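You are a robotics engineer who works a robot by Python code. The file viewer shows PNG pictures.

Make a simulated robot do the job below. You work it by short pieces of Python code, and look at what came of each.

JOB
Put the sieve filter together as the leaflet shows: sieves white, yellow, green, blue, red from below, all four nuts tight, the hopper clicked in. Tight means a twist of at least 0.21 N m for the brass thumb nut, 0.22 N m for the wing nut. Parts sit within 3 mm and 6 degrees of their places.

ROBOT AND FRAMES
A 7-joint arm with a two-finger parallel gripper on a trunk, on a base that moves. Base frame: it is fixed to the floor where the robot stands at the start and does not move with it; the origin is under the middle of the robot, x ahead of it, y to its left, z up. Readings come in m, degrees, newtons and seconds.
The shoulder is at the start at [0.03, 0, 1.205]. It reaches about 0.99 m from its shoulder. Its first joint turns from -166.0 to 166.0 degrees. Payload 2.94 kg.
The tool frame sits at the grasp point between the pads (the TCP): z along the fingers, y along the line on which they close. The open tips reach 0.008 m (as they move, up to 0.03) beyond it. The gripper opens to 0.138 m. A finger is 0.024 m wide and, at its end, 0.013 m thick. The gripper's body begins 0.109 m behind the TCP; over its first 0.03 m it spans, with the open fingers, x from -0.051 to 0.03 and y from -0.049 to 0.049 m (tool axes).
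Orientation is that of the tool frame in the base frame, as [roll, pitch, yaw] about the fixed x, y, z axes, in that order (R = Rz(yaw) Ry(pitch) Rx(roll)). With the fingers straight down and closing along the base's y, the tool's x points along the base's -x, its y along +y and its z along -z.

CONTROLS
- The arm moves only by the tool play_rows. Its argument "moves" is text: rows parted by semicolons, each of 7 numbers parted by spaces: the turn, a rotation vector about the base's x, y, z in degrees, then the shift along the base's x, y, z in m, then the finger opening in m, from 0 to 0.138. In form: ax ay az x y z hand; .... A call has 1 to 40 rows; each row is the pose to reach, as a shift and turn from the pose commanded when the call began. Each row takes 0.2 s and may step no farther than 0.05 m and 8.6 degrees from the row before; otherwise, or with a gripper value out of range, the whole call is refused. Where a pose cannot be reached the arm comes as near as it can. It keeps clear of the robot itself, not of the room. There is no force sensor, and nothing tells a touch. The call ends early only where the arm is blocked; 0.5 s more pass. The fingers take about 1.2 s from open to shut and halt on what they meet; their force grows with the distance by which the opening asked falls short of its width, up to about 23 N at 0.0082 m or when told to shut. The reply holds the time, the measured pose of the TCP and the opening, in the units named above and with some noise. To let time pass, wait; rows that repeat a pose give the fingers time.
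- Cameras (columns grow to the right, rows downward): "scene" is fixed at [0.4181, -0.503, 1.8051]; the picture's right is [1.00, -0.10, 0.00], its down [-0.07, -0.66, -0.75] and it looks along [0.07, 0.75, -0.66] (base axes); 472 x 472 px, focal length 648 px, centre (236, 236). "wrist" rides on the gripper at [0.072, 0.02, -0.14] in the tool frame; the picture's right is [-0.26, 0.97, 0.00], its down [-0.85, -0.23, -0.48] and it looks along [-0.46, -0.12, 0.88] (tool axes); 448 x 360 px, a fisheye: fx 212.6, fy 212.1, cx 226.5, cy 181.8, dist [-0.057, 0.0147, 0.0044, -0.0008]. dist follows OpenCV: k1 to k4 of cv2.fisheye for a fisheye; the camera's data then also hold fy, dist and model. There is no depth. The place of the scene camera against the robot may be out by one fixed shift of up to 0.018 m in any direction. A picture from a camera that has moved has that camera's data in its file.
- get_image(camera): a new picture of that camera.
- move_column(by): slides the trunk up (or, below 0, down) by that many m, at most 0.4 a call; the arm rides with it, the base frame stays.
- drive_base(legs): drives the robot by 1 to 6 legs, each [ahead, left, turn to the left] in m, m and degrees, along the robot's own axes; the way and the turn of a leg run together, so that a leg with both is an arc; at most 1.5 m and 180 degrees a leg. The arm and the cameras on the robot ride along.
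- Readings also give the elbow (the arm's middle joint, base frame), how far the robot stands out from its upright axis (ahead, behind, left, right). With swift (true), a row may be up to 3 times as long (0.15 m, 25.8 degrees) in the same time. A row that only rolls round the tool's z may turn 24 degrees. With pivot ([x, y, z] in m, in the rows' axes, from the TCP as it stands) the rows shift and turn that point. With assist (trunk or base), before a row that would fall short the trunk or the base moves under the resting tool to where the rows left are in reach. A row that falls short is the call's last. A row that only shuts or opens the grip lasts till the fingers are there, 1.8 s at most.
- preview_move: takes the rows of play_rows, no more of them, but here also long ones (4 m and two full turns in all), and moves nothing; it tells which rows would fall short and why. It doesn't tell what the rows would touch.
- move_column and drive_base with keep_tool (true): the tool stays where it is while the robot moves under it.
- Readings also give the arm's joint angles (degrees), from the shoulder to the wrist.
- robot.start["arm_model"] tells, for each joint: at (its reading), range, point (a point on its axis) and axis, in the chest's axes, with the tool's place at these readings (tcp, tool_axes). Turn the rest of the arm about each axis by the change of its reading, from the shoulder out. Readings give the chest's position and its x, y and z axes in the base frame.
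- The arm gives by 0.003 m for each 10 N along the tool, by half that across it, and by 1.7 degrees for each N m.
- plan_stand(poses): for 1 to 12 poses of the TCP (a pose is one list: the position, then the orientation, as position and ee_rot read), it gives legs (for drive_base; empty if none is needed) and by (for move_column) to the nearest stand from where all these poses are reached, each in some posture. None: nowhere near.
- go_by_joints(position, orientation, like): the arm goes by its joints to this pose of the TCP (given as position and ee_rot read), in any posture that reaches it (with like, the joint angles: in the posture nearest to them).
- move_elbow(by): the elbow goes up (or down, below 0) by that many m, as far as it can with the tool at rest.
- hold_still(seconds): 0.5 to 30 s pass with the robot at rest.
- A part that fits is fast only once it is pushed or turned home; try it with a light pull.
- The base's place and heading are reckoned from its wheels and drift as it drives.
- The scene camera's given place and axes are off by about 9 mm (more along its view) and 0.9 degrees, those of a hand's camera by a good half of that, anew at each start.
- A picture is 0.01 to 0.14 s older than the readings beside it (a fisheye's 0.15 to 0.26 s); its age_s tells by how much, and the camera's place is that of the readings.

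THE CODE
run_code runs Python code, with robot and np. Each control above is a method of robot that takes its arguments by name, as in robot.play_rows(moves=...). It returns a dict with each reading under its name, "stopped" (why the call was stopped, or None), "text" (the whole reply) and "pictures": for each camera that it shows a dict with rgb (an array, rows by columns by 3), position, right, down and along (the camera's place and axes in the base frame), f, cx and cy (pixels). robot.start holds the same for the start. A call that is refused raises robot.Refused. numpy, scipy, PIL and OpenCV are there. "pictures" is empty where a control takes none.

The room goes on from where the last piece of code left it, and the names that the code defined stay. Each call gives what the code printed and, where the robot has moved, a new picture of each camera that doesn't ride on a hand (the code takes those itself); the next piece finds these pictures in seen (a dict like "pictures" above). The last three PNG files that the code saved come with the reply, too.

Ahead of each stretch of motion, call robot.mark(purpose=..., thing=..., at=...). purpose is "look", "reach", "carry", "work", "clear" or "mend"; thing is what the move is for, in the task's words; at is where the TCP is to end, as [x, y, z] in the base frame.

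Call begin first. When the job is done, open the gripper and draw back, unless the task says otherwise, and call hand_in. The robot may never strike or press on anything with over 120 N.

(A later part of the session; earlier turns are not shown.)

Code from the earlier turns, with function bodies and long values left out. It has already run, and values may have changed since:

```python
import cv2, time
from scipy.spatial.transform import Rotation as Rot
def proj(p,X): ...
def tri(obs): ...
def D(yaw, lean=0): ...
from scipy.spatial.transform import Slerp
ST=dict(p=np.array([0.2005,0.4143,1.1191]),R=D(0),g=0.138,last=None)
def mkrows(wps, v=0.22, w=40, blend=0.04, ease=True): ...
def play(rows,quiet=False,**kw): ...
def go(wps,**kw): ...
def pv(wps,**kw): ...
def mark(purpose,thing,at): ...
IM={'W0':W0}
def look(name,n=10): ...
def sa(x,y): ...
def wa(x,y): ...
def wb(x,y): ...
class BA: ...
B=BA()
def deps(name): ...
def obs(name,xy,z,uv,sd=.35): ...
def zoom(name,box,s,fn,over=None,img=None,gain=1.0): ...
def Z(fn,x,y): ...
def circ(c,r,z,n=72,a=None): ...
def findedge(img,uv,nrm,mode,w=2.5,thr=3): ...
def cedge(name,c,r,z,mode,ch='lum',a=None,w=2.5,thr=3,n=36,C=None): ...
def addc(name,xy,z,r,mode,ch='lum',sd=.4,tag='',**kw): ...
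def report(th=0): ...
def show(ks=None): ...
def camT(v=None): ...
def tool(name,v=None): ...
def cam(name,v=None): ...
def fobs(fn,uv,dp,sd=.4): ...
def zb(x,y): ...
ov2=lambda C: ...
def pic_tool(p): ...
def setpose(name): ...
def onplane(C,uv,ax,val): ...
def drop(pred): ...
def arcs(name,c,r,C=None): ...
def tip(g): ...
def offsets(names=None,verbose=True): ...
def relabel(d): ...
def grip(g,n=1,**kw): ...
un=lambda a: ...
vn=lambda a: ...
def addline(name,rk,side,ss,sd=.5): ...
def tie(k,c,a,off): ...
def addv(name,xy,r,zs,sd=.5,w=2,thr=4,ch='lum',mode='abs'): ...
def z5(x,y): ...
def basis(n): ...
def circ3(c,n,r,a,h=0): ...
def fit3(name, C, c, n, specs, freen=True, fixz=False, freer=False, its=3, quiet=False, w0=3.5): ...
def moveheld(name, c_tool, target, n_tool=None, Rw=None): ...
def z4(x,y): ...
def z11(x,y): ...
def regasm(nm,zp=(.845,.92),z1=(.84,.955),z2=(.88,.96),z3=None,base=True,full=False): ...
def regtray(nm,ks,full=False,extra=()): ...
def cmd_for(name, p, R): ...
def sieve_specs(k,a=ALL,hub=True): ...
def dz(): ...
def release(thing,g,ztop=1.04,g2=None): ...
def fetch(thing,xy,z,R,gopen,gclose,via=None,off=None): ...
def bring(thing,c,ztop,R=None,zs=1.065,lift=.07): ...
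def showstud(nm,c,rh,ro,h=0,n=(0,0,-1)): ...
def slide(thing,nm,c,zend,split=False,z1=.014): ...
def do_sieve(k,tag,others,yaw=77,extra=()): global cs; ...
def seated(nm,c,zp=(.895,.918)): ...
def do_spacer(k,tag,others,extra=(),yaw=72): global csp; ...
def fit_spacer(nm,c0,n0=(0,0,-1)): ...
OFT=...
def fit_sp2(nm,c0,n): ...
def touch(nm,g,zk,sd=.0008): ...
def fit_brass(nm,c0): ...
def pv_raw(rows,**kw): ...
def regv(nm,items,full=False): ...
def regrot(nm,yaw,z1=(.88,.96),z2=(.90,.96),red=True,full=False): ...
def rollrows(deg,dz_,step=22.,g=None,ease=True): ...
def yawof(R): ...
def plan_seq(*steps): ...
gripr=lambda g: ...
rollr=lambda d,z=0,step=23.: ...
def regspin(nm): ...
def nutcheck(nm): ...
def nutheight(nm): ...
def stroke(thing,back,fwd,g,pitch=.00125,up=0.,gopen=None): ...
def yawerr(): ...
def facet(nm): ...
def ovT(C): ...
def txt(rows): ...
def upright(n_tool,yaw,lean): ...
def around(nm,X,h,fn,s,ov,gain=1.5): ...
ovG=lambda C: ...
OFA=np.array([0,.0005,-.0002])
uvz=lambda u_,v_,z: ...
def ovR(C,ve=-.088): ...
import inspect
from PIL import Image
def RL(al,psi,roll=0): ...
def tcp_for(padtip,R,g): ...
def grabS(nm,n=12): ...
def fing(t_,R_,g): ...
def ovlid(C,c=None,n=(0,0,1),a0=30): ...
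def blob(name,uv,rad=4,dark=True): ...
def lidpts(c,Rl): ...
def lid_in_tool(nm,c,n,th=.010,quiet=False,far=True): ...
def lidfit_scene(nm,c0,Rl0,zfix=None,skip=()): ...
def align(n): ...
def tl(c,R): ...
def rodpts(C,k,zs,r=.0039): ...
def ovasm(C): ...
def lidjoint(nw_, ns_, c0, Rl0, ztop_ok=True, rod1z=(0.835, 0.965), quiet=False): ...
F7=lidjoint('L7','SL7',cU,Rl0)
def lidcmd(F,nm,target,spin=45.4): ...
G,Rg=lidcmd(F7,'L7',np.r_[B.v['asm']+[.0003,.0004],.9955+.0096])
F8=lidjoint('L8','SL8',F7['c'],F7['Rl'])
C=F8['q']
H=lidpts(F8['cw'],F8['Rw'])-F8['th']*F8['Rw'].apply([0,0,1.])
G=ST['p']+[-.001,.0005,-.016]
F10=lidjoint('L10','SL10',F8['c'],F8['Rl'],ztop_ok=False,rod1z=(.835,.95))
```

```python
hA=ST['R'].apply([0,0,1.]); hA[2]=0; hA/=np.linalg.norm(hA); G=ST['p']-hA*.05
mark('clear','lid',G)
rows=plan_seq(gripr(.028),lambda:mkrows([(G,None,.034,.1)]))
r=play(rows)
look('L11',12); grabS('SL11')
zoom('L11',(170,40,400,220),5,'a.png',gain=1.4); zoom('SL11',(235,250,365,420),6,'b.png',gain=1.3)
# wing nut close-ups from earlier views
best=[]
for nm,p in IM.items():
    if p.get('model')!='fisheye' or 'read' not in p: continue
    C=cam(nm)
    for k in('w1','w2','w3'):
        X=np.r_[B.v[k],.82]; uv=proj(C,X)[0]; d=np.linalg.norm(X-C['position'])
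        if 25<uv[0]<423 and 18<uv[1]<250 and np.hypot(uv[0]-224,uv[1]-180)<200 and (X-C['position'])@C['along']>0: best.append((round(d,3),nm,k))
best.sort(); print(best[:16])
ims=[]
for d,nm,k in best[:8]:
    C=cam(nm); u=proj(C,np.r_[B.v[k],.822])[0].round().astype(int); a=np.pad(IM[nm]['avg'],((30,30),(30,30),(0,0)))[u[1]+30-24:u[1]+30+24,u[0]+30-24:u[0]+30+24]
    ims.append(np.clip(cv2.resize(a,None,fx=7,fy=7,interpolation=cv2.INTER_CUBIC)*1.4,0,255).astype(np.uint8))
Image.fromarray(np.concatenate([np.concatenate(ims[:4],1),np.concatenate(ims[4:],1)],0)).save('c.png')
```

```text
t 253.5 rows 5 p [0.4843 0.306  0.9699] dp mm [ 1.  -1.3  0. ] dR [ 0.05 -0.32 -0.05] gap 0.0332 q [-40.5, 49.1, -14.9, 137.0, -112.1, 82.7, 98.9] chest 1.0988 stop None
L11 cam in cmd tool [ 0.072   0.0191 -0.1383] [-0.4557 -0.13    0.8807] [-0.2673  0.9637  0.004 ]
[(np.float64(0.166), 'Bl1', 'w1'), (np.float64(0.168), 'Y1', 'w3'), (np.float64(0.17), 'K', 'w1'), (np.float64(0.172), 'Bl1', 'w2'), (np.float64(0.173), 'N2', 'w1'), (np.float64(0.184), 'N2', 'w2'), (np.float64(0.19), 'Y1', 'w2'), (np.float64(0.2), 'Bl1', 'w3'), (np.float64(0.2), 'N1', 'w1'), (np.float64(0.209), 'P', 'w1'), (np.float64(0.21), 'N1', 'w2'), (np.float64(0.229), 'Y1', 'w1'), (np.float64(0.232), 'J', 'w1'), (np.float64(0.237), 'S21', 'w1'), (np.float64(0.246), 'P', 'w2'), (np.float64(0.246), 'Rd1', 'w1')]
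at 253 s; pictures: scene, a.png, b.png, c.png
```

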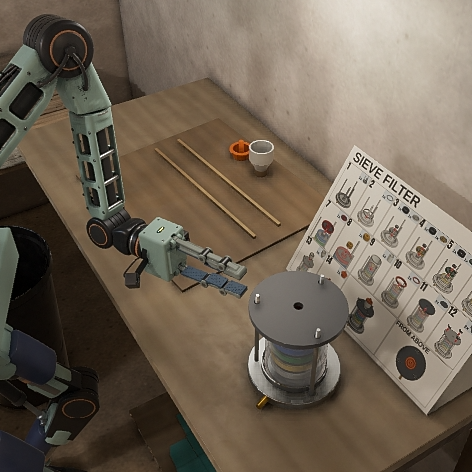

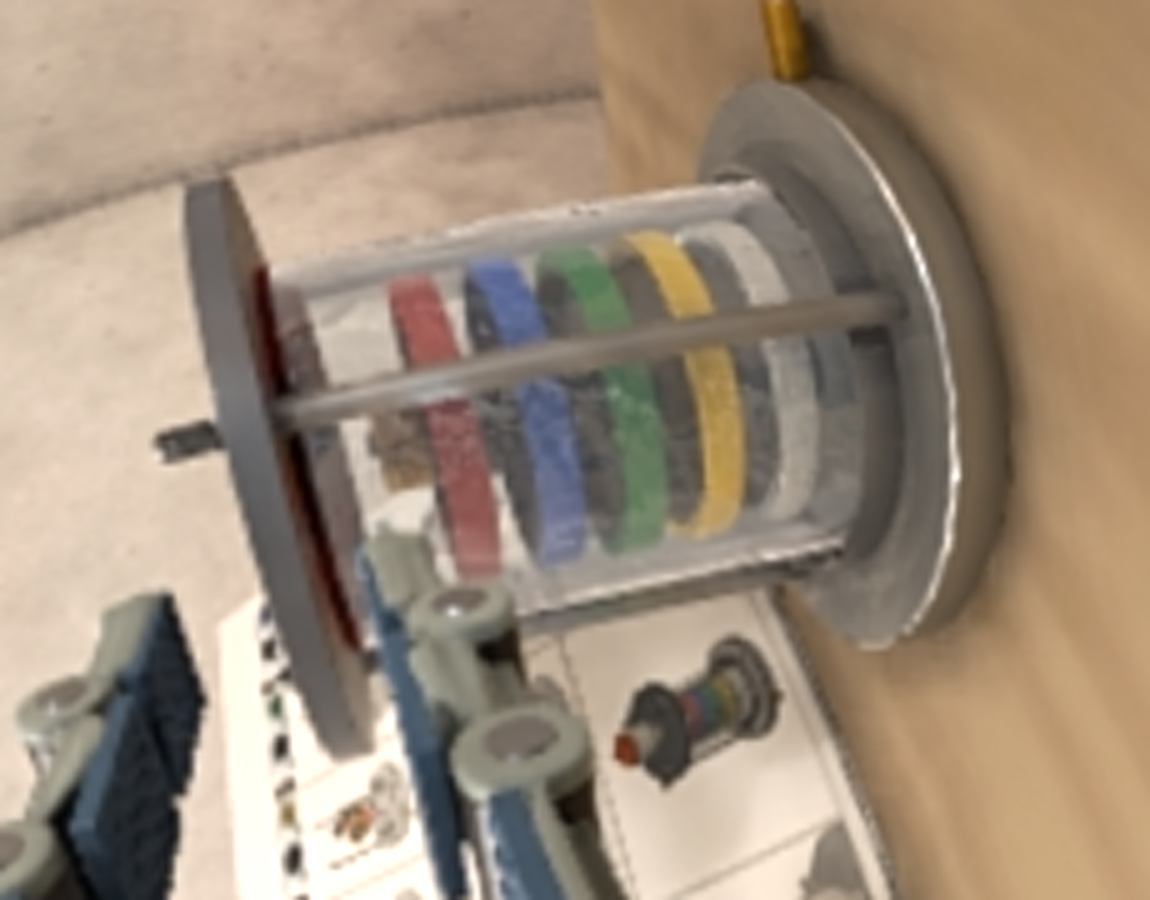

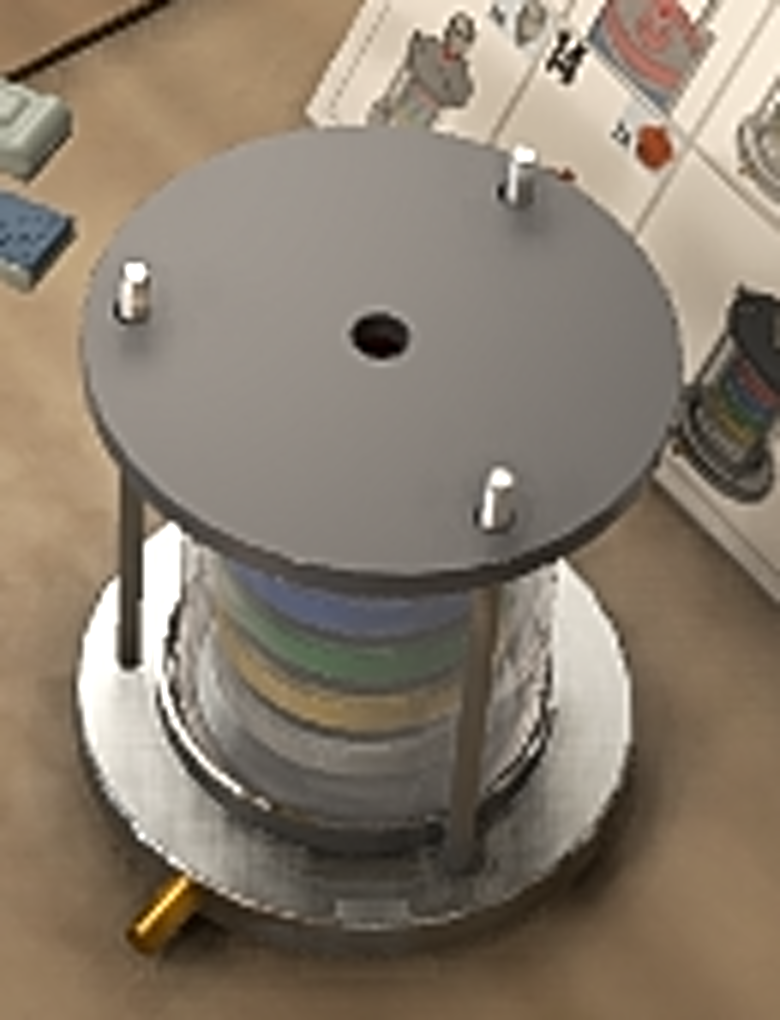

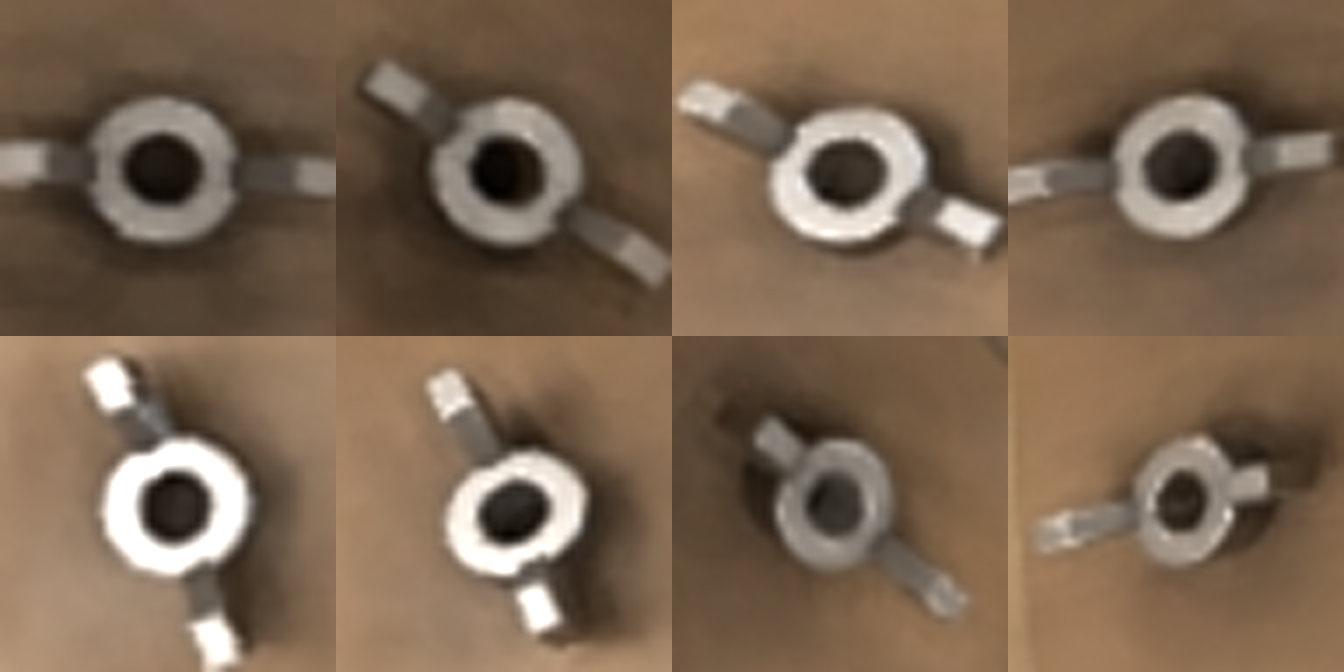

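```python
Fx=lidjoint('L11','SL11',F10['c']+[0,0,.05],F10['Rl'],ztop_ok=False,rod1z=(.835,.95))
def wingpts(c,ang,z0=0.):
    e=np.array([np.cos(np.radians(ang)),np.sin(np.radians(ang)),0]); c=np.r_[c[:2],0]
    return np.array([c+s*e*r+[0,0,z+z0] for s in(1,-1) for r,z in[(WR,WZ)]])
WR,WZ=.016,.829
views={'w1':['Bl1','K','N2','N1','P','Y1','J','S21'],'w2':['Bl1','N2','Y1','N1','P','K'],'w3':['Y1','Bl1','N1']}
for k,nms in views.items():
    T=[]
    for s in(0,1):
        ob=[]
        for nm in nms:
            C=cam(nm); u=proj(C,wingpts(B.v[k],120)[s])[0]
            if not(8<u[0]<440 and 8<u[1]<250): continue
            try: ob.append((C,blob(nm,u,4,dark=False)))
            except Exception as e: pass
        T.append(tri(ob)); 
    print(k,B.v[k],T)
```

```text
{'top': (19, 0.1), 'bot': (16, 0.17), 'far': (9, 0.14), 'top2': (9, 0.41), 'base': (32, 0.19), 'rod1': (27, 0.36), 'sc': (41, 0.25), 'scb': (15, 0.2), 'scbase': (24, 0.33)} holes [[-0.06, -0.14], [0.51, -0.38], [-0.02, -1.12]]
tool corr [-0.57  0.55  0.36] [ 0.02 -0.06  0.  ] c tool [ -0.37  -2.06 136.22] n tool [-0.0025 -0.9998  0.0173] th 9.67 px [-0.08  0.47]
centre [0.5913 0.2229 0.9764] n [-0.0034  0.0043  1.    ]
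rod3 [-0.78  0.45] 0.9666
rod1 [-0.71 -0.52] 0.9664
rod2 [ 0.07 -0.02] 0.967
sd [0.57 0.36 0.55 2.22 3.03 3.26 0.25 0.19 0.64 2.08 4.43 2.39]
w1 [0.3421 0.6048] [(array([0.3345, 0.6182, 0.8286]), [array([0.1, 0.5]), array([-0.4, -0.4]), array([-0.1, -0.5]), array([ 0.1, -0.5]), array([-0.3, -0.6]), array([0.5, 0.9]), array([-0.1, -0.1]), array([1.1, 0.3])]), (array([0.35  , 0.5911, 0.8287]), [array([1.1, 0.2]), array([ 0.6, -0.3]), array([0.2, 0.2]), array([0.5, 0.1]), array([-0.4, -0.3]), array([-1.3, -0.3]), array([0.5, 0.1]), array([-1. ,  0.4])])]
w2 [0.3747 0.5484] [(array([0.367 , 0.5621, 0.83  ]), [array([0.4, 0.5]), array([-0.6, -0.5]), array([0.5, 0.1]), array([-0.3, -0.3]), array([ 0.7, -0.3]), array([-0. , -0.3])]), (array([0.3827, 0.5349, 0.8283]), [array([1.2, 0.3]), array([0. , 0.2]), array([-0.4, -0.6]), array([0.1, 0.3]), array([-0.9, -0.4])])]
w3 [0.4073 0.4924] [(array([0.3995, 0.5057, 0.8304]), [array([ 0.3, -0.4]), array([0.1, 0.4])]), (array([0.4148, 0.4786, 0.8279]), [array([ 0.3, -0.5]), array([0.1, 0.4])])]
at 253 s; pictures: none, as the robot has not moved
```

```python
RW=D(120); ZG=.842
s_=Slerp([0,1],Rot.concatenate([ST['R'],RW])); G=np.r_[B.v['w3'],ZG+.035]; a=ST['p']
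wp=[(np.r_[(a+(G-a)*.45)[:2],.965],s_(.45),.034),(np.r_[(a+(G-a)*.95)[:2],.925],s_(.95),.034),(G,RW,.034,.12)]
print(OFT,OFA)
if pv(wp,blend=[.06,.03]):
    mark('reach','wing nut',np.r_[B.v['w3'],ZG]); r=go(wp,blend=[.06,.03]); print(r['elbow'])
    look('A1',12); setpose('A1'); deps('A1'); C=cam('A1')
    zoom('A1',(130,20,330,230),5,'a.png',[(proj(C,circ(B.v[k],r_,.8202,n=24)),(0,255,255)) for k in('w1','w2','w3') for r_ in(.0082,.0043)],gain=1.3)
```

```text
[ 0.      0.0006 -0.0005] [ 0.      0.0005 -0.0002]
16 would fall short: row 4, 5, 6 (row 4: joint 4 at its end (1 is at the shoulder); short by 0.005 m and 3.0 degrees; another posture of the arm reaches the last pose; with assist the robot looks for a place from which the rows are in reach)
at 253 s; pictures: scene
```

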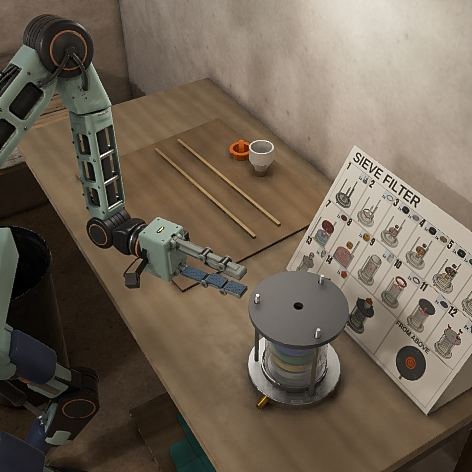

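```python
wp=[]
for f_ in(.2,.4,.6,.8,.95):
    R_=RL(90*min(f_/.95,1),322-22*min(f_/.5,1),-90*min(f_/.95,1)**1.3); wp.append((np.r_[(a+(G-a)*f_)[:2]+np.array([.03,.012])*np.sin(np.pi*f_),.97-.05*f_**2],R_,.034))
wp.append((G,RW,.034,.12))
print([round(float(np.linalg.norm(w_[0]-w_[1].apply([0,0,.272])-[.005,.347,1.1])),3) for w_ in wp], np.degrees((wp[-2][1]*RW.inv()).magnitude()))
if pv(wp,blend=.03,w=42):
    mark('reach','wing nut',np.r_[B.v['w3'],ZG]); r=go(wp,blend=.03,w=42); print(r['elbow'])
    look('A1',12); setpose('A1'); deps('A1'); C=cam('A1')
    zoom('A1',(130,20,330,230),5,'a.png',[(proj(C,circ(B.v[k],r_,.8202,n=24)),(0,255,255)) for k in('w1','w2','w3') for r_ in(.0082,.0043)],gain=1.3)
```

```text
[0.363, 0.42, 0.448, 0.449, 0.444, 0.431] 0.0
18 every row is in reach
t 257.7 rows 18 p [0.4064 0.4923 0.8753] dp mm [-0.9 -0.1 -1.7] dR [-0.09 -0.05 -0.3 ] gap 0.0332 q [1.1, 28.5, 25.0, 116.6, -19.0, 38.8, -83.3] chest 1.0988 stop None
[0.2026, 0.3581, 1.4013]
A1 cam in cmd tool [ 0.0704  0.0193 -0.1386] [-0.4569 -0.1244  0.8808] [-0.2654  0.9642 -0.0014]
at 258 s; pictures: scene, a.png
```

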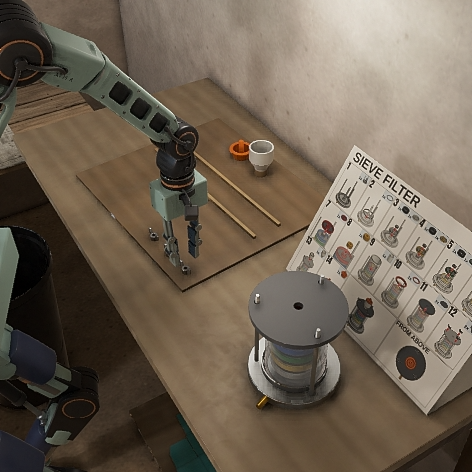

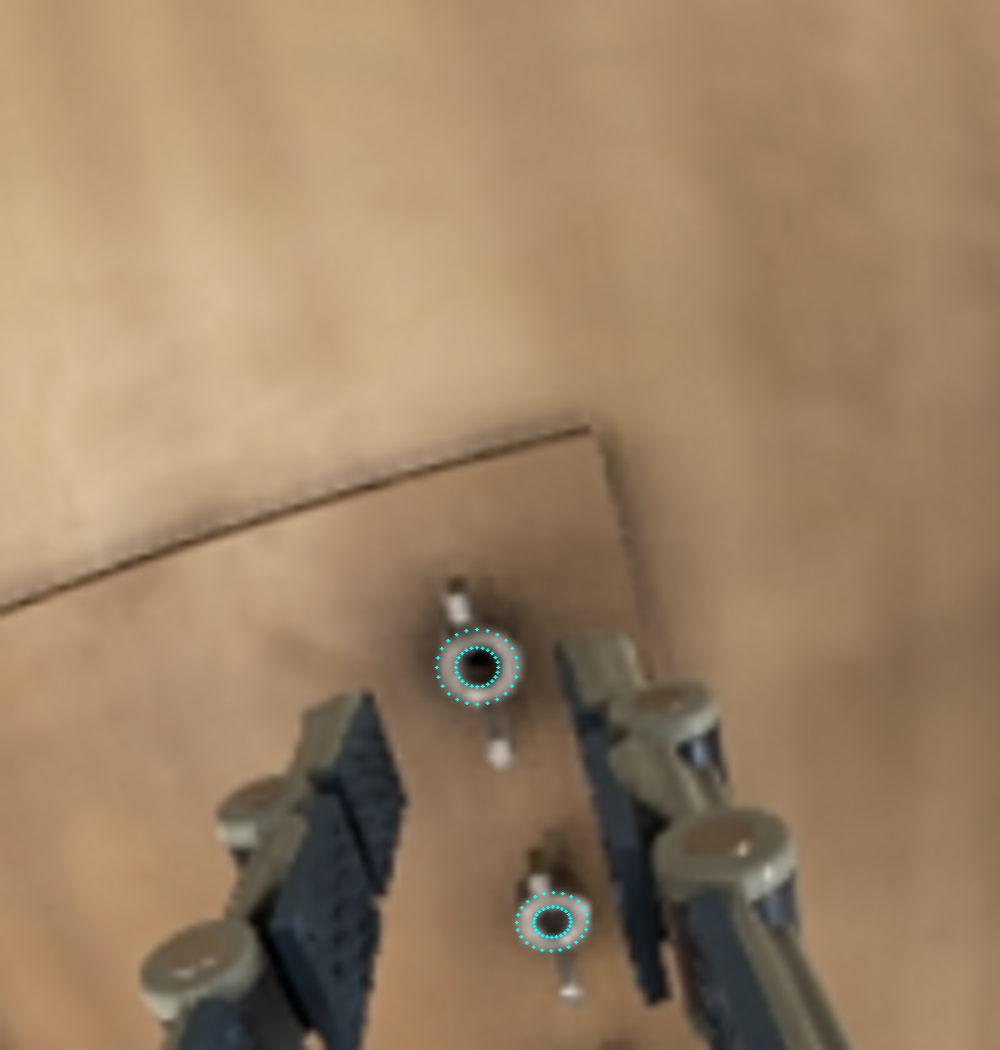

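```python
B.var('r_wb',[.0083],[.0005]) if 'r_wb' not in B.v else None
def regw(nm,ks):
    L=[]
    for k in ks:
        L.append(lambda it,k=k:addc(nm,k,'z_wing','r_wh','rise','lum',sd=.3,w=2 if it==0 else 1.5,n=20))
    regv(nm,L)
regw('A1',['w3','w2'])
t_,R_=tool('A1'); print(t_,t_-IM['A1']['cp'])
G,Rg=cmd_for('A1',np.r_[B.v['w3'],ZG],RW); G[2]=ZG+.0006; print(G)
mark('reach','wing nut',G); r=go([(G+[0,0,.012],Rg,.034,.1),(G,Rg,.034,.05)],blend=0)
look('A2',10); regw('A2',['w3']); t_,R_=tool('A2'); print('nut in tool',((np.r_[B.v['w3'],.8202]-t_)@R_*1e3).round(1))
zoom('A2',(170,90,280,210),8,'a.png',gain=1.3)
```

```text
('w3', 'z_wing') 20 0.04   ('w2', 'z_wing') 20 0.25
A1 BA [ 0.04  0.82 -1.42 -0.13 -0.02 -0.15] read [-0.92 -0.07 -1.7  -0.09 -0.05 -0.3 ] pic [-0.11  1.75 -1.68 -0.23  0.04 -0.14]
[0.4074 0.4932 0.8756] [ 0.      0.0008 -0.0014]
[0.4073 0.4916 0.8426]
t 258.7 rows 4 p [0.4084 0.4914 0.841 ] dp mm [ 1.1 -0.2 -1.6] dR [ 0.09 -0.01  0.05] gap 0.0332 q [0.0, 32.7, 23.1, 117.2, -21.6, 34.0, -82.2] chest 1.0988 stop None
A2 cam in cmd tool [ 0.0743  0.0211 -0.1388] [-0.4631 -0.1276  0.8771] [-0.2632  0.9647  0.0013]
   ('w3', 'z_wing') 20 0.12
A2 BA [ 1.48  0.31 -0.84  0.19 -0.02  0.02] read [ 1.12 -0.15 -1.6   0.09 -0.01  0.05] pic [ 0.22 -1.36 -0.92  0.24  0.   -0.02]
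nut in tool [-1.1  1.  21.6]
at 259 s; pictures: scene, a.png
```

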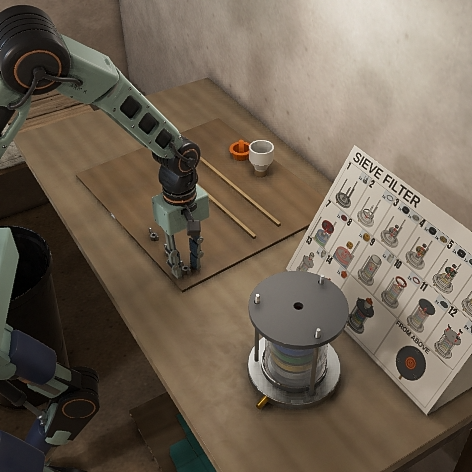

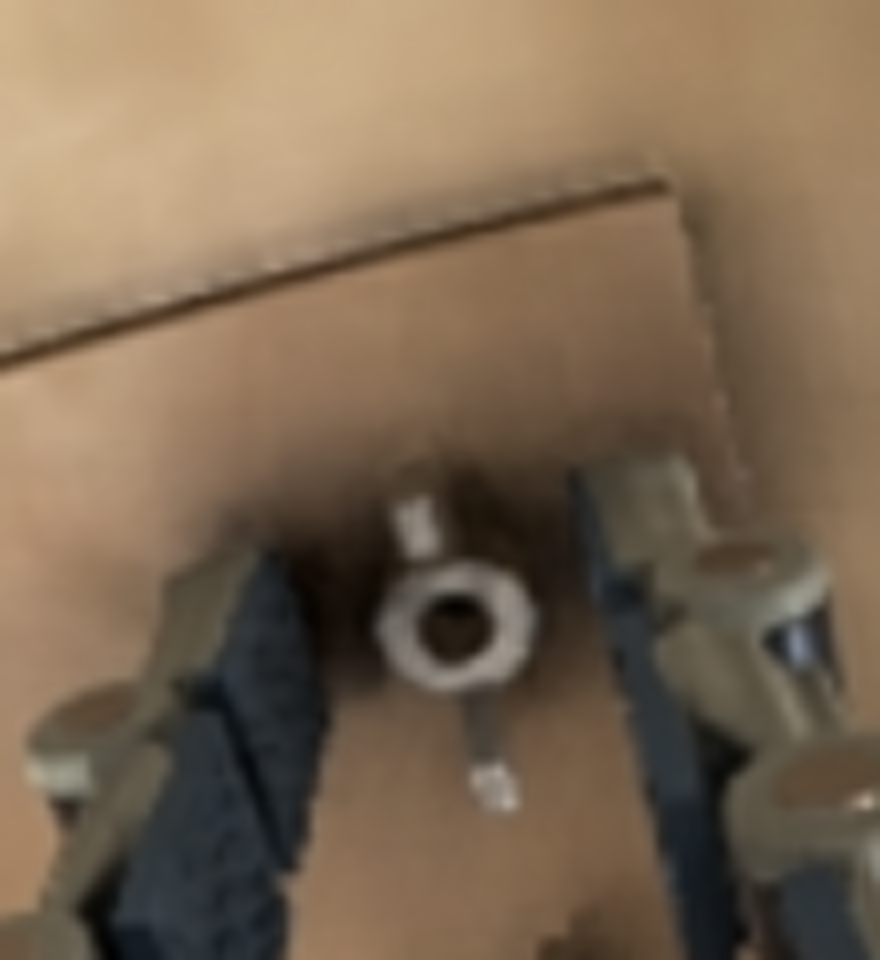

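```python
r=grip(.010)
def nutfit(nm,c0=(-.001,0,.0215),quiet=False):
    CT=camT(); a=np.arange(0,360,12.)
    c,n,q=fit3(nm,CT,np.array(c0),[0,0,-1.],[(.0043,0,'rise','lum',a)],freen=False,fixz=True,quiet=quiet,w0=2.2); return c
look('A3',8); cN=nutfit('A3'); zoom('A3',(170,90,280,210),8,'b.png',[(proj(camT(),circ3(cN,[0,0,-1.],r_,np.arange(0,360,15))),(0,255,255)) for r_ in(.0043,.0082)],gain=1.3)
ZROD=.9926; ZLID=.9764; HN=.0108
def carrynut(k,cN,yaw,hover=.005):
    R=D(yaw); G=np.r_[B.v[k],ZROD+hover+HN]-R.apply(cN)-OFA; a=ST['p']; s=Slerp([0,1],Rot.concatenate([ST['R'],R])); d=G-a
    wp=[(a+[0,0,.06],None,None,.15),(np.r_[(a+d*.3)[:2],1.045],s(.4),None),(np.r_[G[:2],1.07],R,None),(G+[0,0,.012],R,None,.1),(G,R,None,.05)]
    bl=[.04,.07,.02,0]
    if not pv(wp,blend=bl): raise RuntimeError('reach')
    mark('carry','wing nut',G); return go(wp,blend=bl,v=.24)
if .012<r['finger_gap']<.019:
    r=carrynut('rod1',cN,180)
    look('A4',12); setpose('A4'); deps('A4'); C=cam('A4'); grabS('SA4')
    def ovtop(C): return [(proj(C,circ(B.v['asm'],r_,ZLID,n=n_)),(0,255,0)) for r_,n_ in((.0828,90),(.0085,16))]+[(proj(C,circ(B.v[k],r_,z_,n=12)),col) for k in('rod1','rod2','rod3') for r_,z_,col in((.003,ZROD,(255,0,255)),(.005,ZLID,(0,255,255)))]
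    zoom('A4',(90,0,350,220),4,'a.png',ovtop(C),gain=1.3)
```

```text
t 259.8 rows 1 p [0.4083 0.4913 0.8411] dp mm [ 1.  -0.3 -1.5] dR [ 0.09 -0.01  0.05] gap 0.0171 q [0.0, 32.6, 23.1, 117.2, -21.6, 34.0, -82.2] chest 1.0988 stop None
A3 cam in cmd tool [ 0.0742  0.0212 -0.1389] [-0.4629 -0.1278  0.8771] [-0.2632  0.9647  0.0017]
A3 c mm [-1.56 -0.07 21.5 ] n [ 0.  0. -1.] r [np.float64(4.3)] pts [30] mad 0.11
14 every row is in reach
t 263.0 rows 14 p [0.5268 0.2394 1.0317] dp mm [ 0.1 -0.3  1.6] dR [ 0.2 -0.  -0.2] gap 0.0171 q [44.9, 35.9, 50.0, 84.6, -27.8, 72.6, -171.5] chest 1.0989 stop None
A4 cam in cmd tool [ 0.0718  0.0206 -0.1399] [-0.4594 -0.1301  0.8787] [-0.2659  0.964   0.0037]
at 263 s; pictures: scene, b.png, a.png
```

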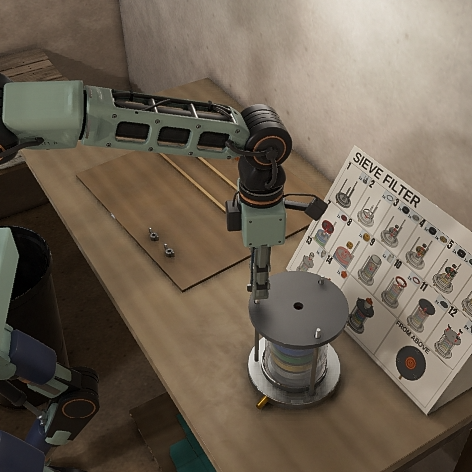

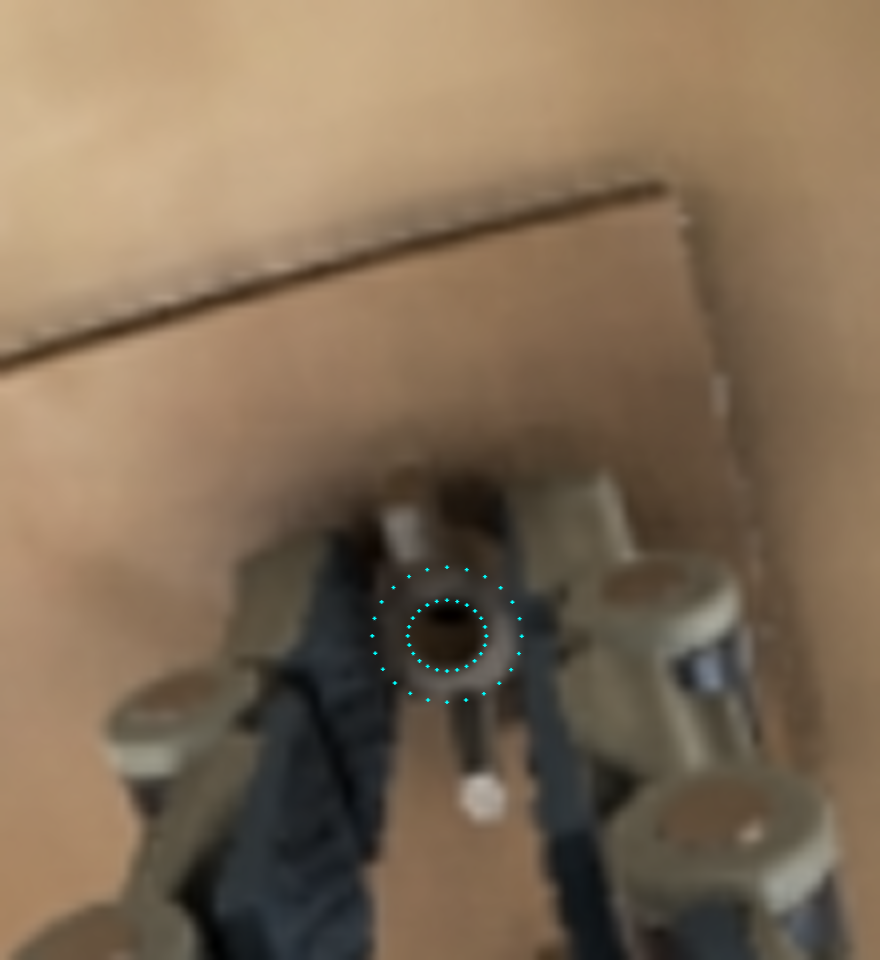

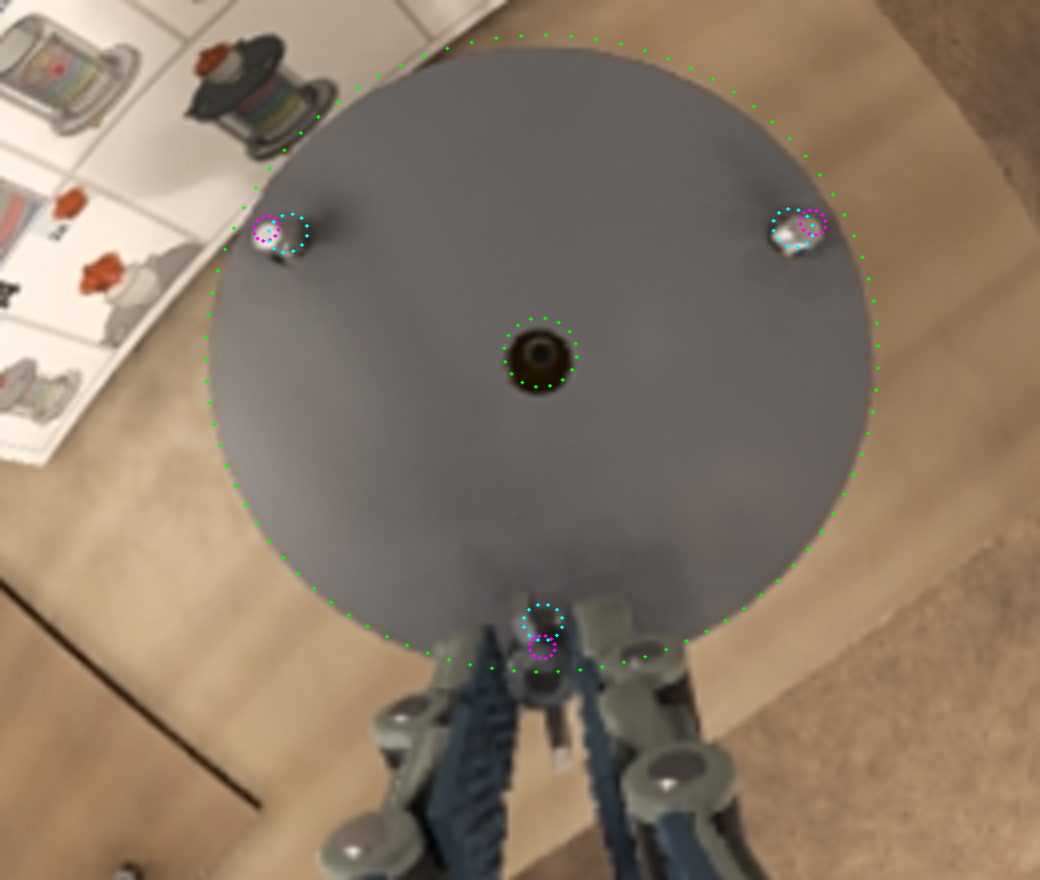

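```python
B.var('lid2',np.array([.5913,.2229]),[.0004,.0004]); B.var('z_lid2',[.9760],[.0008]); B.var('r_lid2',[.0828],[.0003]); B.var('r_h2',[.008],[.001])
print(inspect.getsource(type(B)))
def lidarc(nm,vmax=150):
    C=cam(nm); a=np.arange(0,360,5.); uv=proj(C,circ(B.v['lid2'],.0828,B.v['z_lid2'],a=a)); CT=camT(); g=IM[nm]['gap']
    F_=proj(CT,np.array([[x,s*y,z] for s in(1,-1) for x in(-.013,0,.013) for y in(0,g/2,g/2+.012,g/2+.024) for z in np.linspace(-.11,.03,30)]+[[x,0,.015] for x in np.linspace(-.02,.02,9)]))
    d=np.linalg.norm(uv[:,None]-F_[None],axis=2).min(1); return a[(d>7)&(uv[:,1]<250)&(uv[:,1]>4)]
def reglid(nm,keys=None,hole=True):
    setpose(nm); deps(nm)
    for it in range(3):
        addc(nm,'lid2','z_lid2','r_lid2','abs','lum',sd=.4,a=lidarc(nm),w=4 if it==0 else 1.8)
        if hole: addc(nm,'lid2','z_lid2','r_h2','rise','lum',sd=.3,n=24,w=3.5 if it==0 else 1.8)
        B.solve(['n_'+nm]+(keys or []))
    for f,d in B.terms:
        if hasattr(f,'key') and f.key[0]==nm: r=f(B.v)*f.sd; print('  ',f.key[1:4],len(r),'%.2f'%np.median(np.abs(r)),end='')
    print(); offsets([nm])
reglid('A4',['r_h2','r_lid2','z_lid2']); print({k:B.v[k] for k in('r_h2','r_lid2','z_lid2')})
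C=cam('A4'); ims=[]
def ovtop(C): return [(proj(C,circ(B.v['lid2'],r_,B.v['z_lid2'],n=n_)),(0,255,0)) for r_,n_ in((.0828,90),(B.v['r_h2'][0],16))]+[(proj(C,circ(B.v[k],r_,z_,n=12)),col) for k in('rod1','rod2','rod3') for r_,z_,col in((.003,ZROD,(255,0,255)),(.004,B.v['z_lid2'],(0,255,255)))]+[(proj(C,circ(B.v['asm'],.0036,.9485,n=12)),(255,255,0))]
for X in [np.r_[B.v['rod3'],.985],np.r_[B.v['rod2'],.985],np.r_[B.v['asm'],.97],np.r_[B.v['rod1'],.99]]:
    around('A4',X,(18,22),'t.png',9,ovtop(C),gain=1.7); a1=np.array(Image.open('t.png')); around('A4',X,(18,22),'t.png',9,None,gain=1.7); ims.append(np.concatenate([a1,np.array(Image.open('t.png'))],0))
Image.fromarray(np.concatenate(ims,1)).save('a.png')
cN=nutfit('A4',cN); t_,R_=tool('A4'); print('nut-rod',((t_+R_@cN)[:2]-B.v['rod1'])*1e3,(t_+R_@cN)[2]-HN)
```

```text
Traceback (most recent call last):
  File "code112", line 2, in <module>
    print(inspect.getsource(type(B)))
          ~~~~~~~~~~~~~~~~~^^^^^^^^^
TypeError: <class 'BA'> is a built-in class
at 263 s; pictures: none, as the robot has not moved
```

```python
def lidarc(nm,vmax=150):
    C=cam(nm); a=np.arange(0,360,5.); uv=proj(C,circ(B.v['lid2'],.0828,B.v['z_lid2'],a=a)); CT=camT(); g=IM[nm]['gap']
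    F_=proj(CT,np.array([[x,s*y,z] for s in(1,-1) for x in(-.013,0,.013) for y in(0,g/2,g/2+.012,g/2+.024) for z in np.linspace(-.11,.03,30)]+[[x,0,.015] for x in np.linspace(-.02,.02,9)]))
    d=np.linalg.norm(uv[:,None]-F_[None],axis=2).min(1); return a[(d>7)&(uv[:,1]<250)&(uv[:,1]>4)]
def reglid(nm,keys=None,hole=True):
    setpose(nm); deps(nm)
    for it in range(3):
        addc(nm,'lid2','z_lid2','r_lid2','abs','lum',sd=.4,a=lidarc(nm),w=4 if it==0 else 1.8)
        if hole: addc(nm,'lid2','z_lid2','r_h2','rise','lum',sd=.3,n=24,w=3.5 if it==0 else 1.8)
        B.solve(['n_'+nm]+(keys or []))
    for f,d in B.terms:
        if hasattr(f,'key') and f.key[0]==nm: r=f(B.v)*f.sd; print('  ',f.key[1:4],len(r),'%.2f'%np.median(np.abs(r)),end='')
    print(); offsets([nm])
reglid('A4',['r_h2','r_lid2','z_lid2']); print({k:B.v[k] for k in('r_h2','r_lid2','z_lid2')})
C=cam('A4'); ims=[]
def ovtop(C): return [(proj(C,circ(B.v['lid2'],r_,B.v['z_lid2'],n=n_)),(0,255,0)) for r_,n_ in((.0828,90),(B.v['r_h2'][0],16))]+[(proj(C,circ(B.v[k],r_,z_,n=12)),col) for k in('rod1','rod2','rod3') for r_,z_,col in((.003,ZROD,(255,0,255)),(.004,B.v['z_lid2'],(0,255,255)))]+[(proj(C,circ(B.v['asm'],.0036,.9485,n=12)),(255,255,0))]
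def tiles(nm,Xs,ov,fn,h=(18,22),s=9,gain=1.7):
    ims=[]; C=cam(nm)
    for X in Xs:
        u=proj(C,X)[0].round().astype(int); u=np.clip(u,h,[448-h[0],360-h[1]]); box=(u[0]-h[0],u[1]-h[1],u[0]+h[0],u[1]+h[1])
        zoom(nm,box,s,'/tmp/t.png',ov,gain=gain); a1=np.array(Image.open('/tmp/t.png')); zoom(nm,box,s,'/tmp/t.png',None,gain=gain); ims.append(np.concatenate([a1,np.array(Image.open('/tmp/t.png'))],0))
    Image.fromarray(np.concatenate(ims,1)).save(fn)
tiles('A4',[np.r_[B.v['rod3'],.985],np.r_[B.v['rod2'],.985],np.r_[B.v['asm'],.97],np.r_[B.v['rod1'],.99]],ovtop(C),'a.png')
cN=nutfit('A4',cN); t_,R_=tool('A4'); print('nut-rod',((t_+R_@cN)[:2]-B.v['rod1'])*1e3,(t_+R_@cN)[2]-HN)
```

```text
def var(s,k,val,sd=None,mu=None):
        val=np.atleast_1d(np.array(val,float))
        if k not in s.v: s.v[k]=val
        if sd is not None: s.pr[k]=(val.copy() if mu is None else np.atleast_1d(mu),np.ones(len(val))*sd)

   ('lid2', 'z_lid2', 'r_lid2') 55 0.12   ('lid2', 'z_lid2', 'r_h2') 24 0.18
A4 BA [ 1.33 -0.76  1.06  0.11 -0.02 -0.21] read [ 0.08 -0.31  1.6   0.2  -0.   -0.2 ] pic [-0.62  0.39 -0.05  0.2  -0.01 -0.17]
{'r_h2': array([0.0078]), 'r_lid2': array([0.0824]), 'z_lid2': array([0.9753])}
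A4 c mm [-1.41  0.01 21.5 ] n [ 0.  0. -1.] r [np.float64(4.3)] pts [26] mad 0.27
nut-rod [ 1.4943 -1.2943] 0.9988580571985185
at 263 s; pictures: t.png, a.png
```

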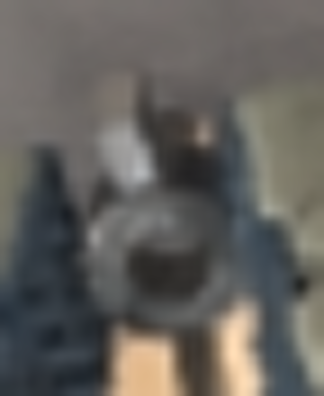

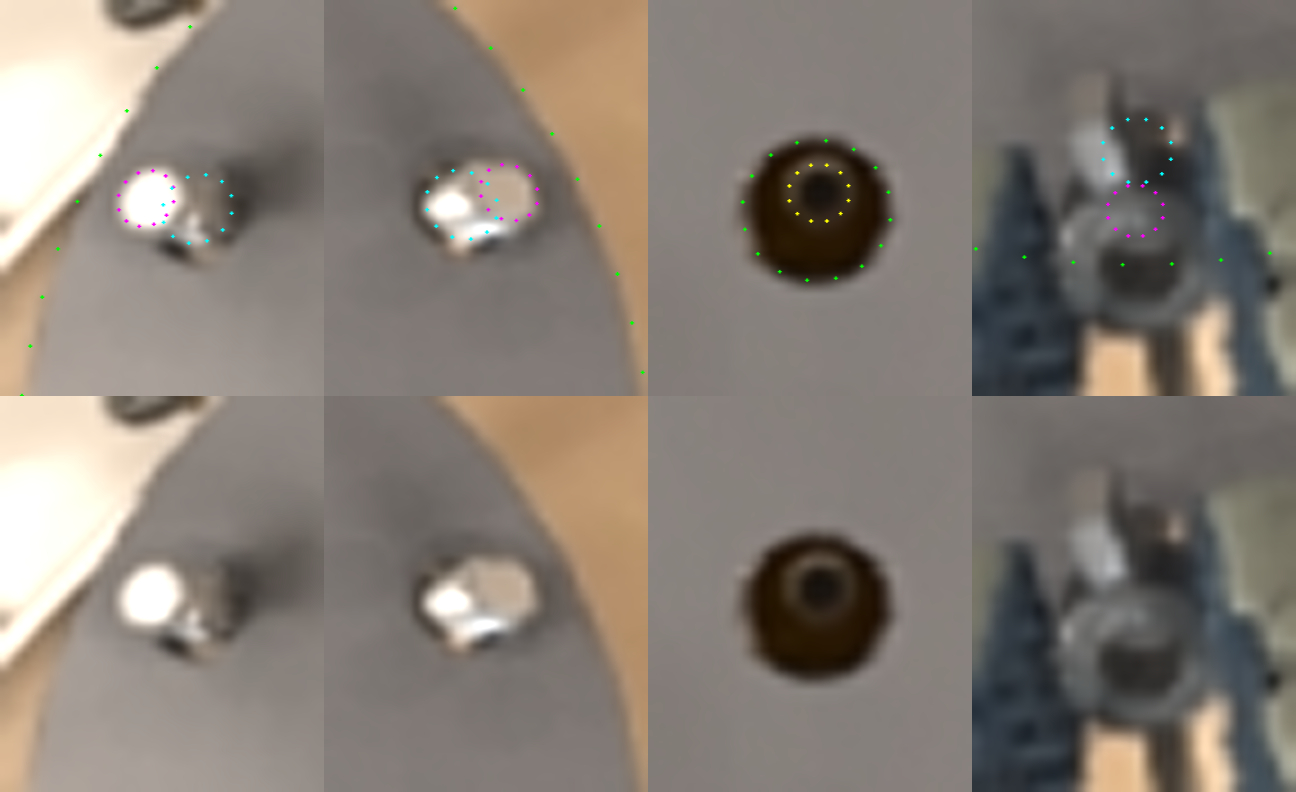

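```python
B.v['r_lid2']=np.array([.0826]); ZROD=.992
def nutoff(nm,k,c):
    t_,R_=tool(nm); X=t_+R_@c; print(nm,'nut-rod mm',((X[:2]-B.v[k])*1e3).round(2),'bottom',round(X[2]-HN,4),'tilt',(R_[:2,2]*57.3).round(2)); return X
cN=np.array([-.0015,0,.0215])
G,Rg=moveheld('A4',cN,np.r_[B.v['rod1'],ZROD+.0025+HN],n_tool=[0,0,-1.]); print((G-ST['p'])*1e3)
mark('carry','wing nut',G); r=go([(G,Rg,None,.012)])
look('A5',12); reglid('A5'); nutfit('A5',cN); X=nutoff('A5','rod1',cN)
tiles('A5',[np.r_[B.v['rod3'],.985],np.r_[B.v['rod2'],.985],np.r_[B.v['asm'],.97],np.r_[B.v['rod1'],.99]],ovtop(cam('A5')),'a.png')
```

```text
[-1.396   1.3271 -4.3585]
t 263.8 rows 2 p [0.5262 0.2391 1.0263] dp mm [ 0.9 -1.9  0.6] dR [ 0.31 -0.02 -0.2 ] gap 0.0171 q [44.9, 35.9, 49.9, 85.4, -27.9, 71.8, -171.2] chest 1.0989 stop None
A5 cam in cmd tool [ 0.0712  0.021  -0.14  ] [-0.4586 -0.1316  0.8788] [-0.2669  0.9637  0.0051]
   ('lid2', 'z_lid2', 'r_lid2') 57 0.13   ('lid2', 'z_lid2', 'r_h2') 24 0.13
A5 BA [ 1.36 -1.04 -0.74  0.26  0.   -0.2 ] read [ 0.88 -1.94  0.56  0.31 -0.02 -0.2 ] pic [-1.06  0.26  0.08  0.27 -0.05 -0.23]
A5 c mm [-1.52 -0.05 21.5 ] n [ 0.  0. -1.] r [np.float64(4.3)] pts [30] mad 0.22
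A5 nut-rod mm [ 0.02 -0.22] bottom 0.9927 tilt [-0.03  0.15]
at 264 s; pictures: scene, t.png, a.png
```

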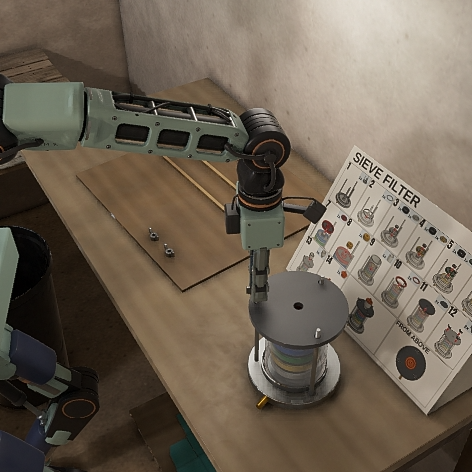

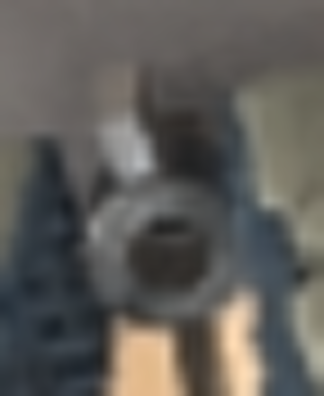

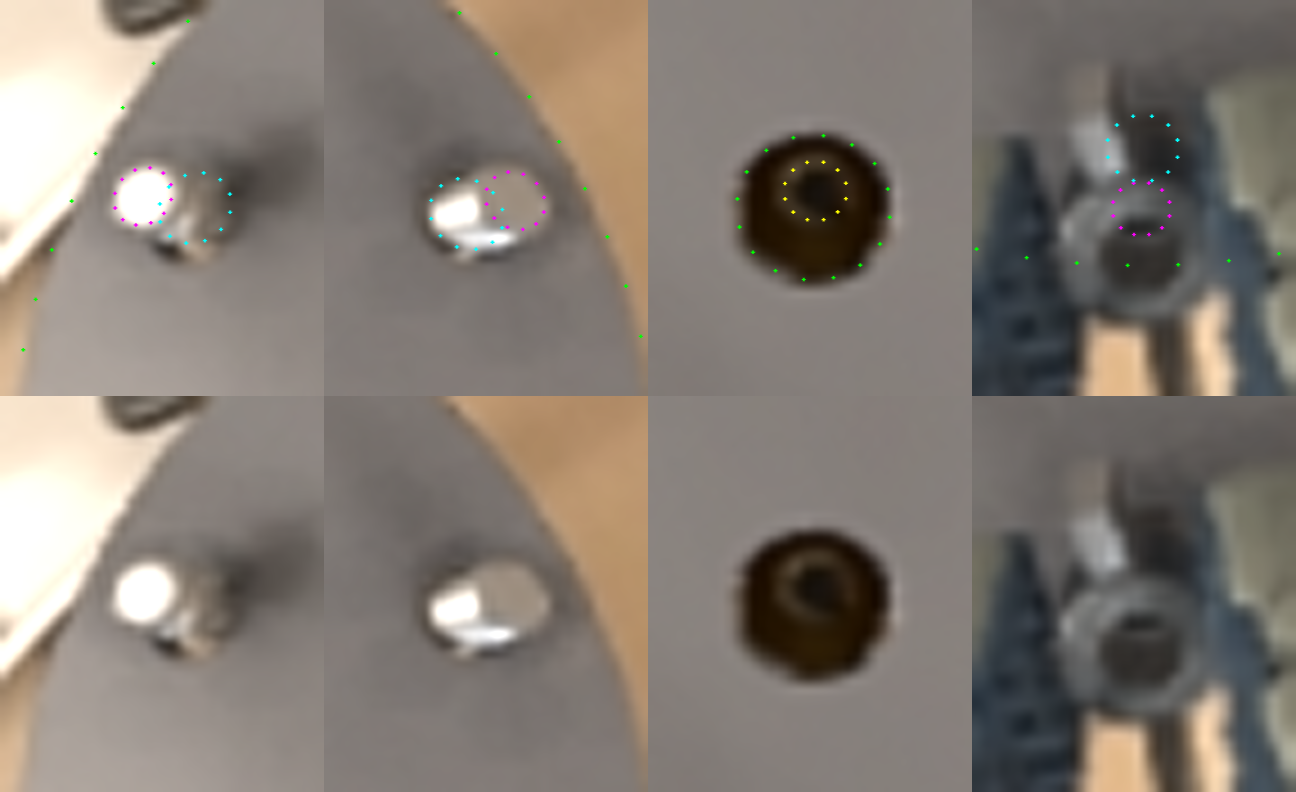

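```python
G=ST['p']+[0,0,-.008]; mark('carry','wing nut',G); r=go([(G,None,None,.014)])
look('A6',12); reglid('A6'); c_=nutfit('A6',cN); X=nutoff('A6','rod1',cN)
tiles('A6',[np.r_[B.v['rod3'],.985],np.r_[B.v['rod1'],.995]],ovtop(cam('A6')),'a.png')
```

```text
t 264.7 rows 4 p [0.5255 0.2399 1.0178] dp mm [ 0.2 -1.1  0.1] dR [ 0.31 -0.02 -0.2 ] gap 0.0171 q [44.8, 36.3, 49.6, 86.1, -28.2, 70.9, -170.9] chest 1.0989 stop None
A6 cam in cmd tool [ 0.0721  0.0215 -0.1414] [-0.4594 -0.1321  0.8784] [-0.2672  0.9637  0.0052]
   ('lid2', 'z_lid2', 'r_lid2') 58 0.14   ('lid2', 'z_lid2', 'r_h2') 24 0.21
A6 BA [ 1.61 -0.75  1.08  0.31 -0.05 -0.2 ] read [ 0.18 -1.14  0.06  0.31 -0.02 -0.2 ] pic [-0.28 -0.17  1.55  0.29 -0.   -0.25]
A6 c mm [-1.64 -0.18 21.5 ] n [ 0.  0. -1.] r [np.float64(4.3)] pts [30] mad 0.29
A6 nut-rod mm [0.29 0.09] bottom 0.9865 tilt [0.03 0.2 ]
at 265 s; pictures: scene, t.png, a.png
```

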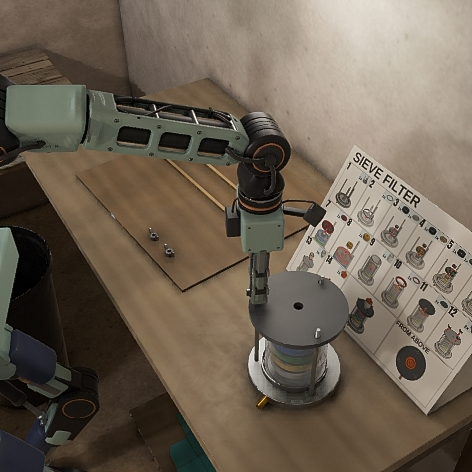

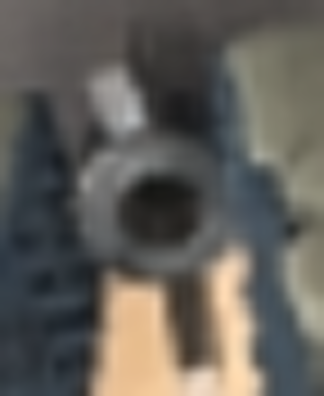

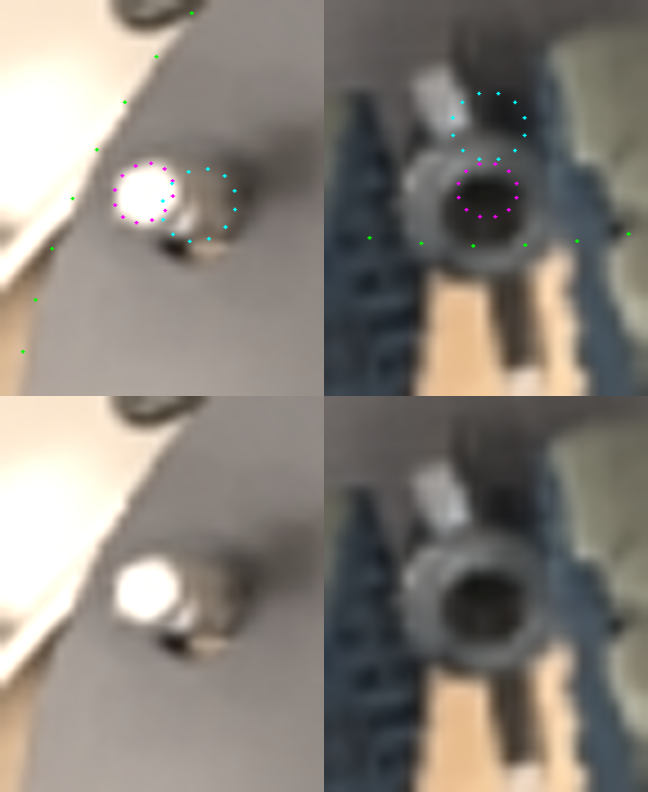

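```python
G=ST['p']+[-.0002,0,-.006]; mark('carry','wing nut',G); r=go([(G,None,None,.014)])
look('A7',12); reglid('A7'); c_=nutfit('A7',cN); X=nutoff('A7','rod1',cN)
tiles('A7',[np.r_[B.v['rod3'],.985],np.r_[B.v['rod1'],.995]],ovtop(cam('A7')),'a.png'); print(r['text'])
```

```text
t 265.7 rows 4 p [0.5259 0.2394 1.0143] dp mm [ 0.8 -1.6  2.6] dR [ 0.21 -0.02 -0.2 ] gap 0.0171 q [44.7, 36.5, 49.4, 86.5, -28.6, 70.3, -170.6] chest 1.0996 stop None
A7 cam in cmd tool [ 0.0715  0.0211 -0.1416] [-0.4581 -0.1292  0.8794] [-0.266   0.9639  0.0032]
   ('lid2', 'z_lid2', 'r_lid2') 55 0.12   ('lid2', 'z_lid2', 'r_h2') 24 0.17
A7 BA [ 1.52 -1.07  1.88  0.21 -0.03 -0.17] read [ 0.78 -1.64  2.56  0.21 -0.02 -0.2 ] pic [-0.68 -0.22  1.58  0.14 -0.09 -0.18]
A7 c mm [-1.61 -0.19 21.5 ] n [ 0.  0. -1.] r [np.float64(4.3)] pts [27] mad 0.07
A7 nut-rod mm [-0.01 -0.27] bottom 0.9813 tilt [0.01 0.1 ]
t: 265.7
position: [0.5259, 0.2394, 1.0143]
ee_rot: [-179.9, 0.0, -0.2]
finger_gap: 0.0171
joint angles: [44.7, 36.5, 49.4, 86.5, -28.6, 70.3, -170.6]
elbow: [0.185, 0.202, 1.374]
joints allow a turn about the tool's z of: [360.0, -20.0]
trunk travel left (down, up): [-0.32, 0.134]
robot x, y, heading: [-0.0284, 0.3496, -0.1]
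stands out: [0.648, 0.283, 0.287, 0.283]
chest position: [-0.0264, 0.3462, 1.0996]
chest axes: [[1.0, 0.0026, 0.0005], [-0.0026, 1.0, 0.0001], [-0.0005, -0.0001, 1.0]]
at 266 s; pictures: scene, t.png, a.png
```

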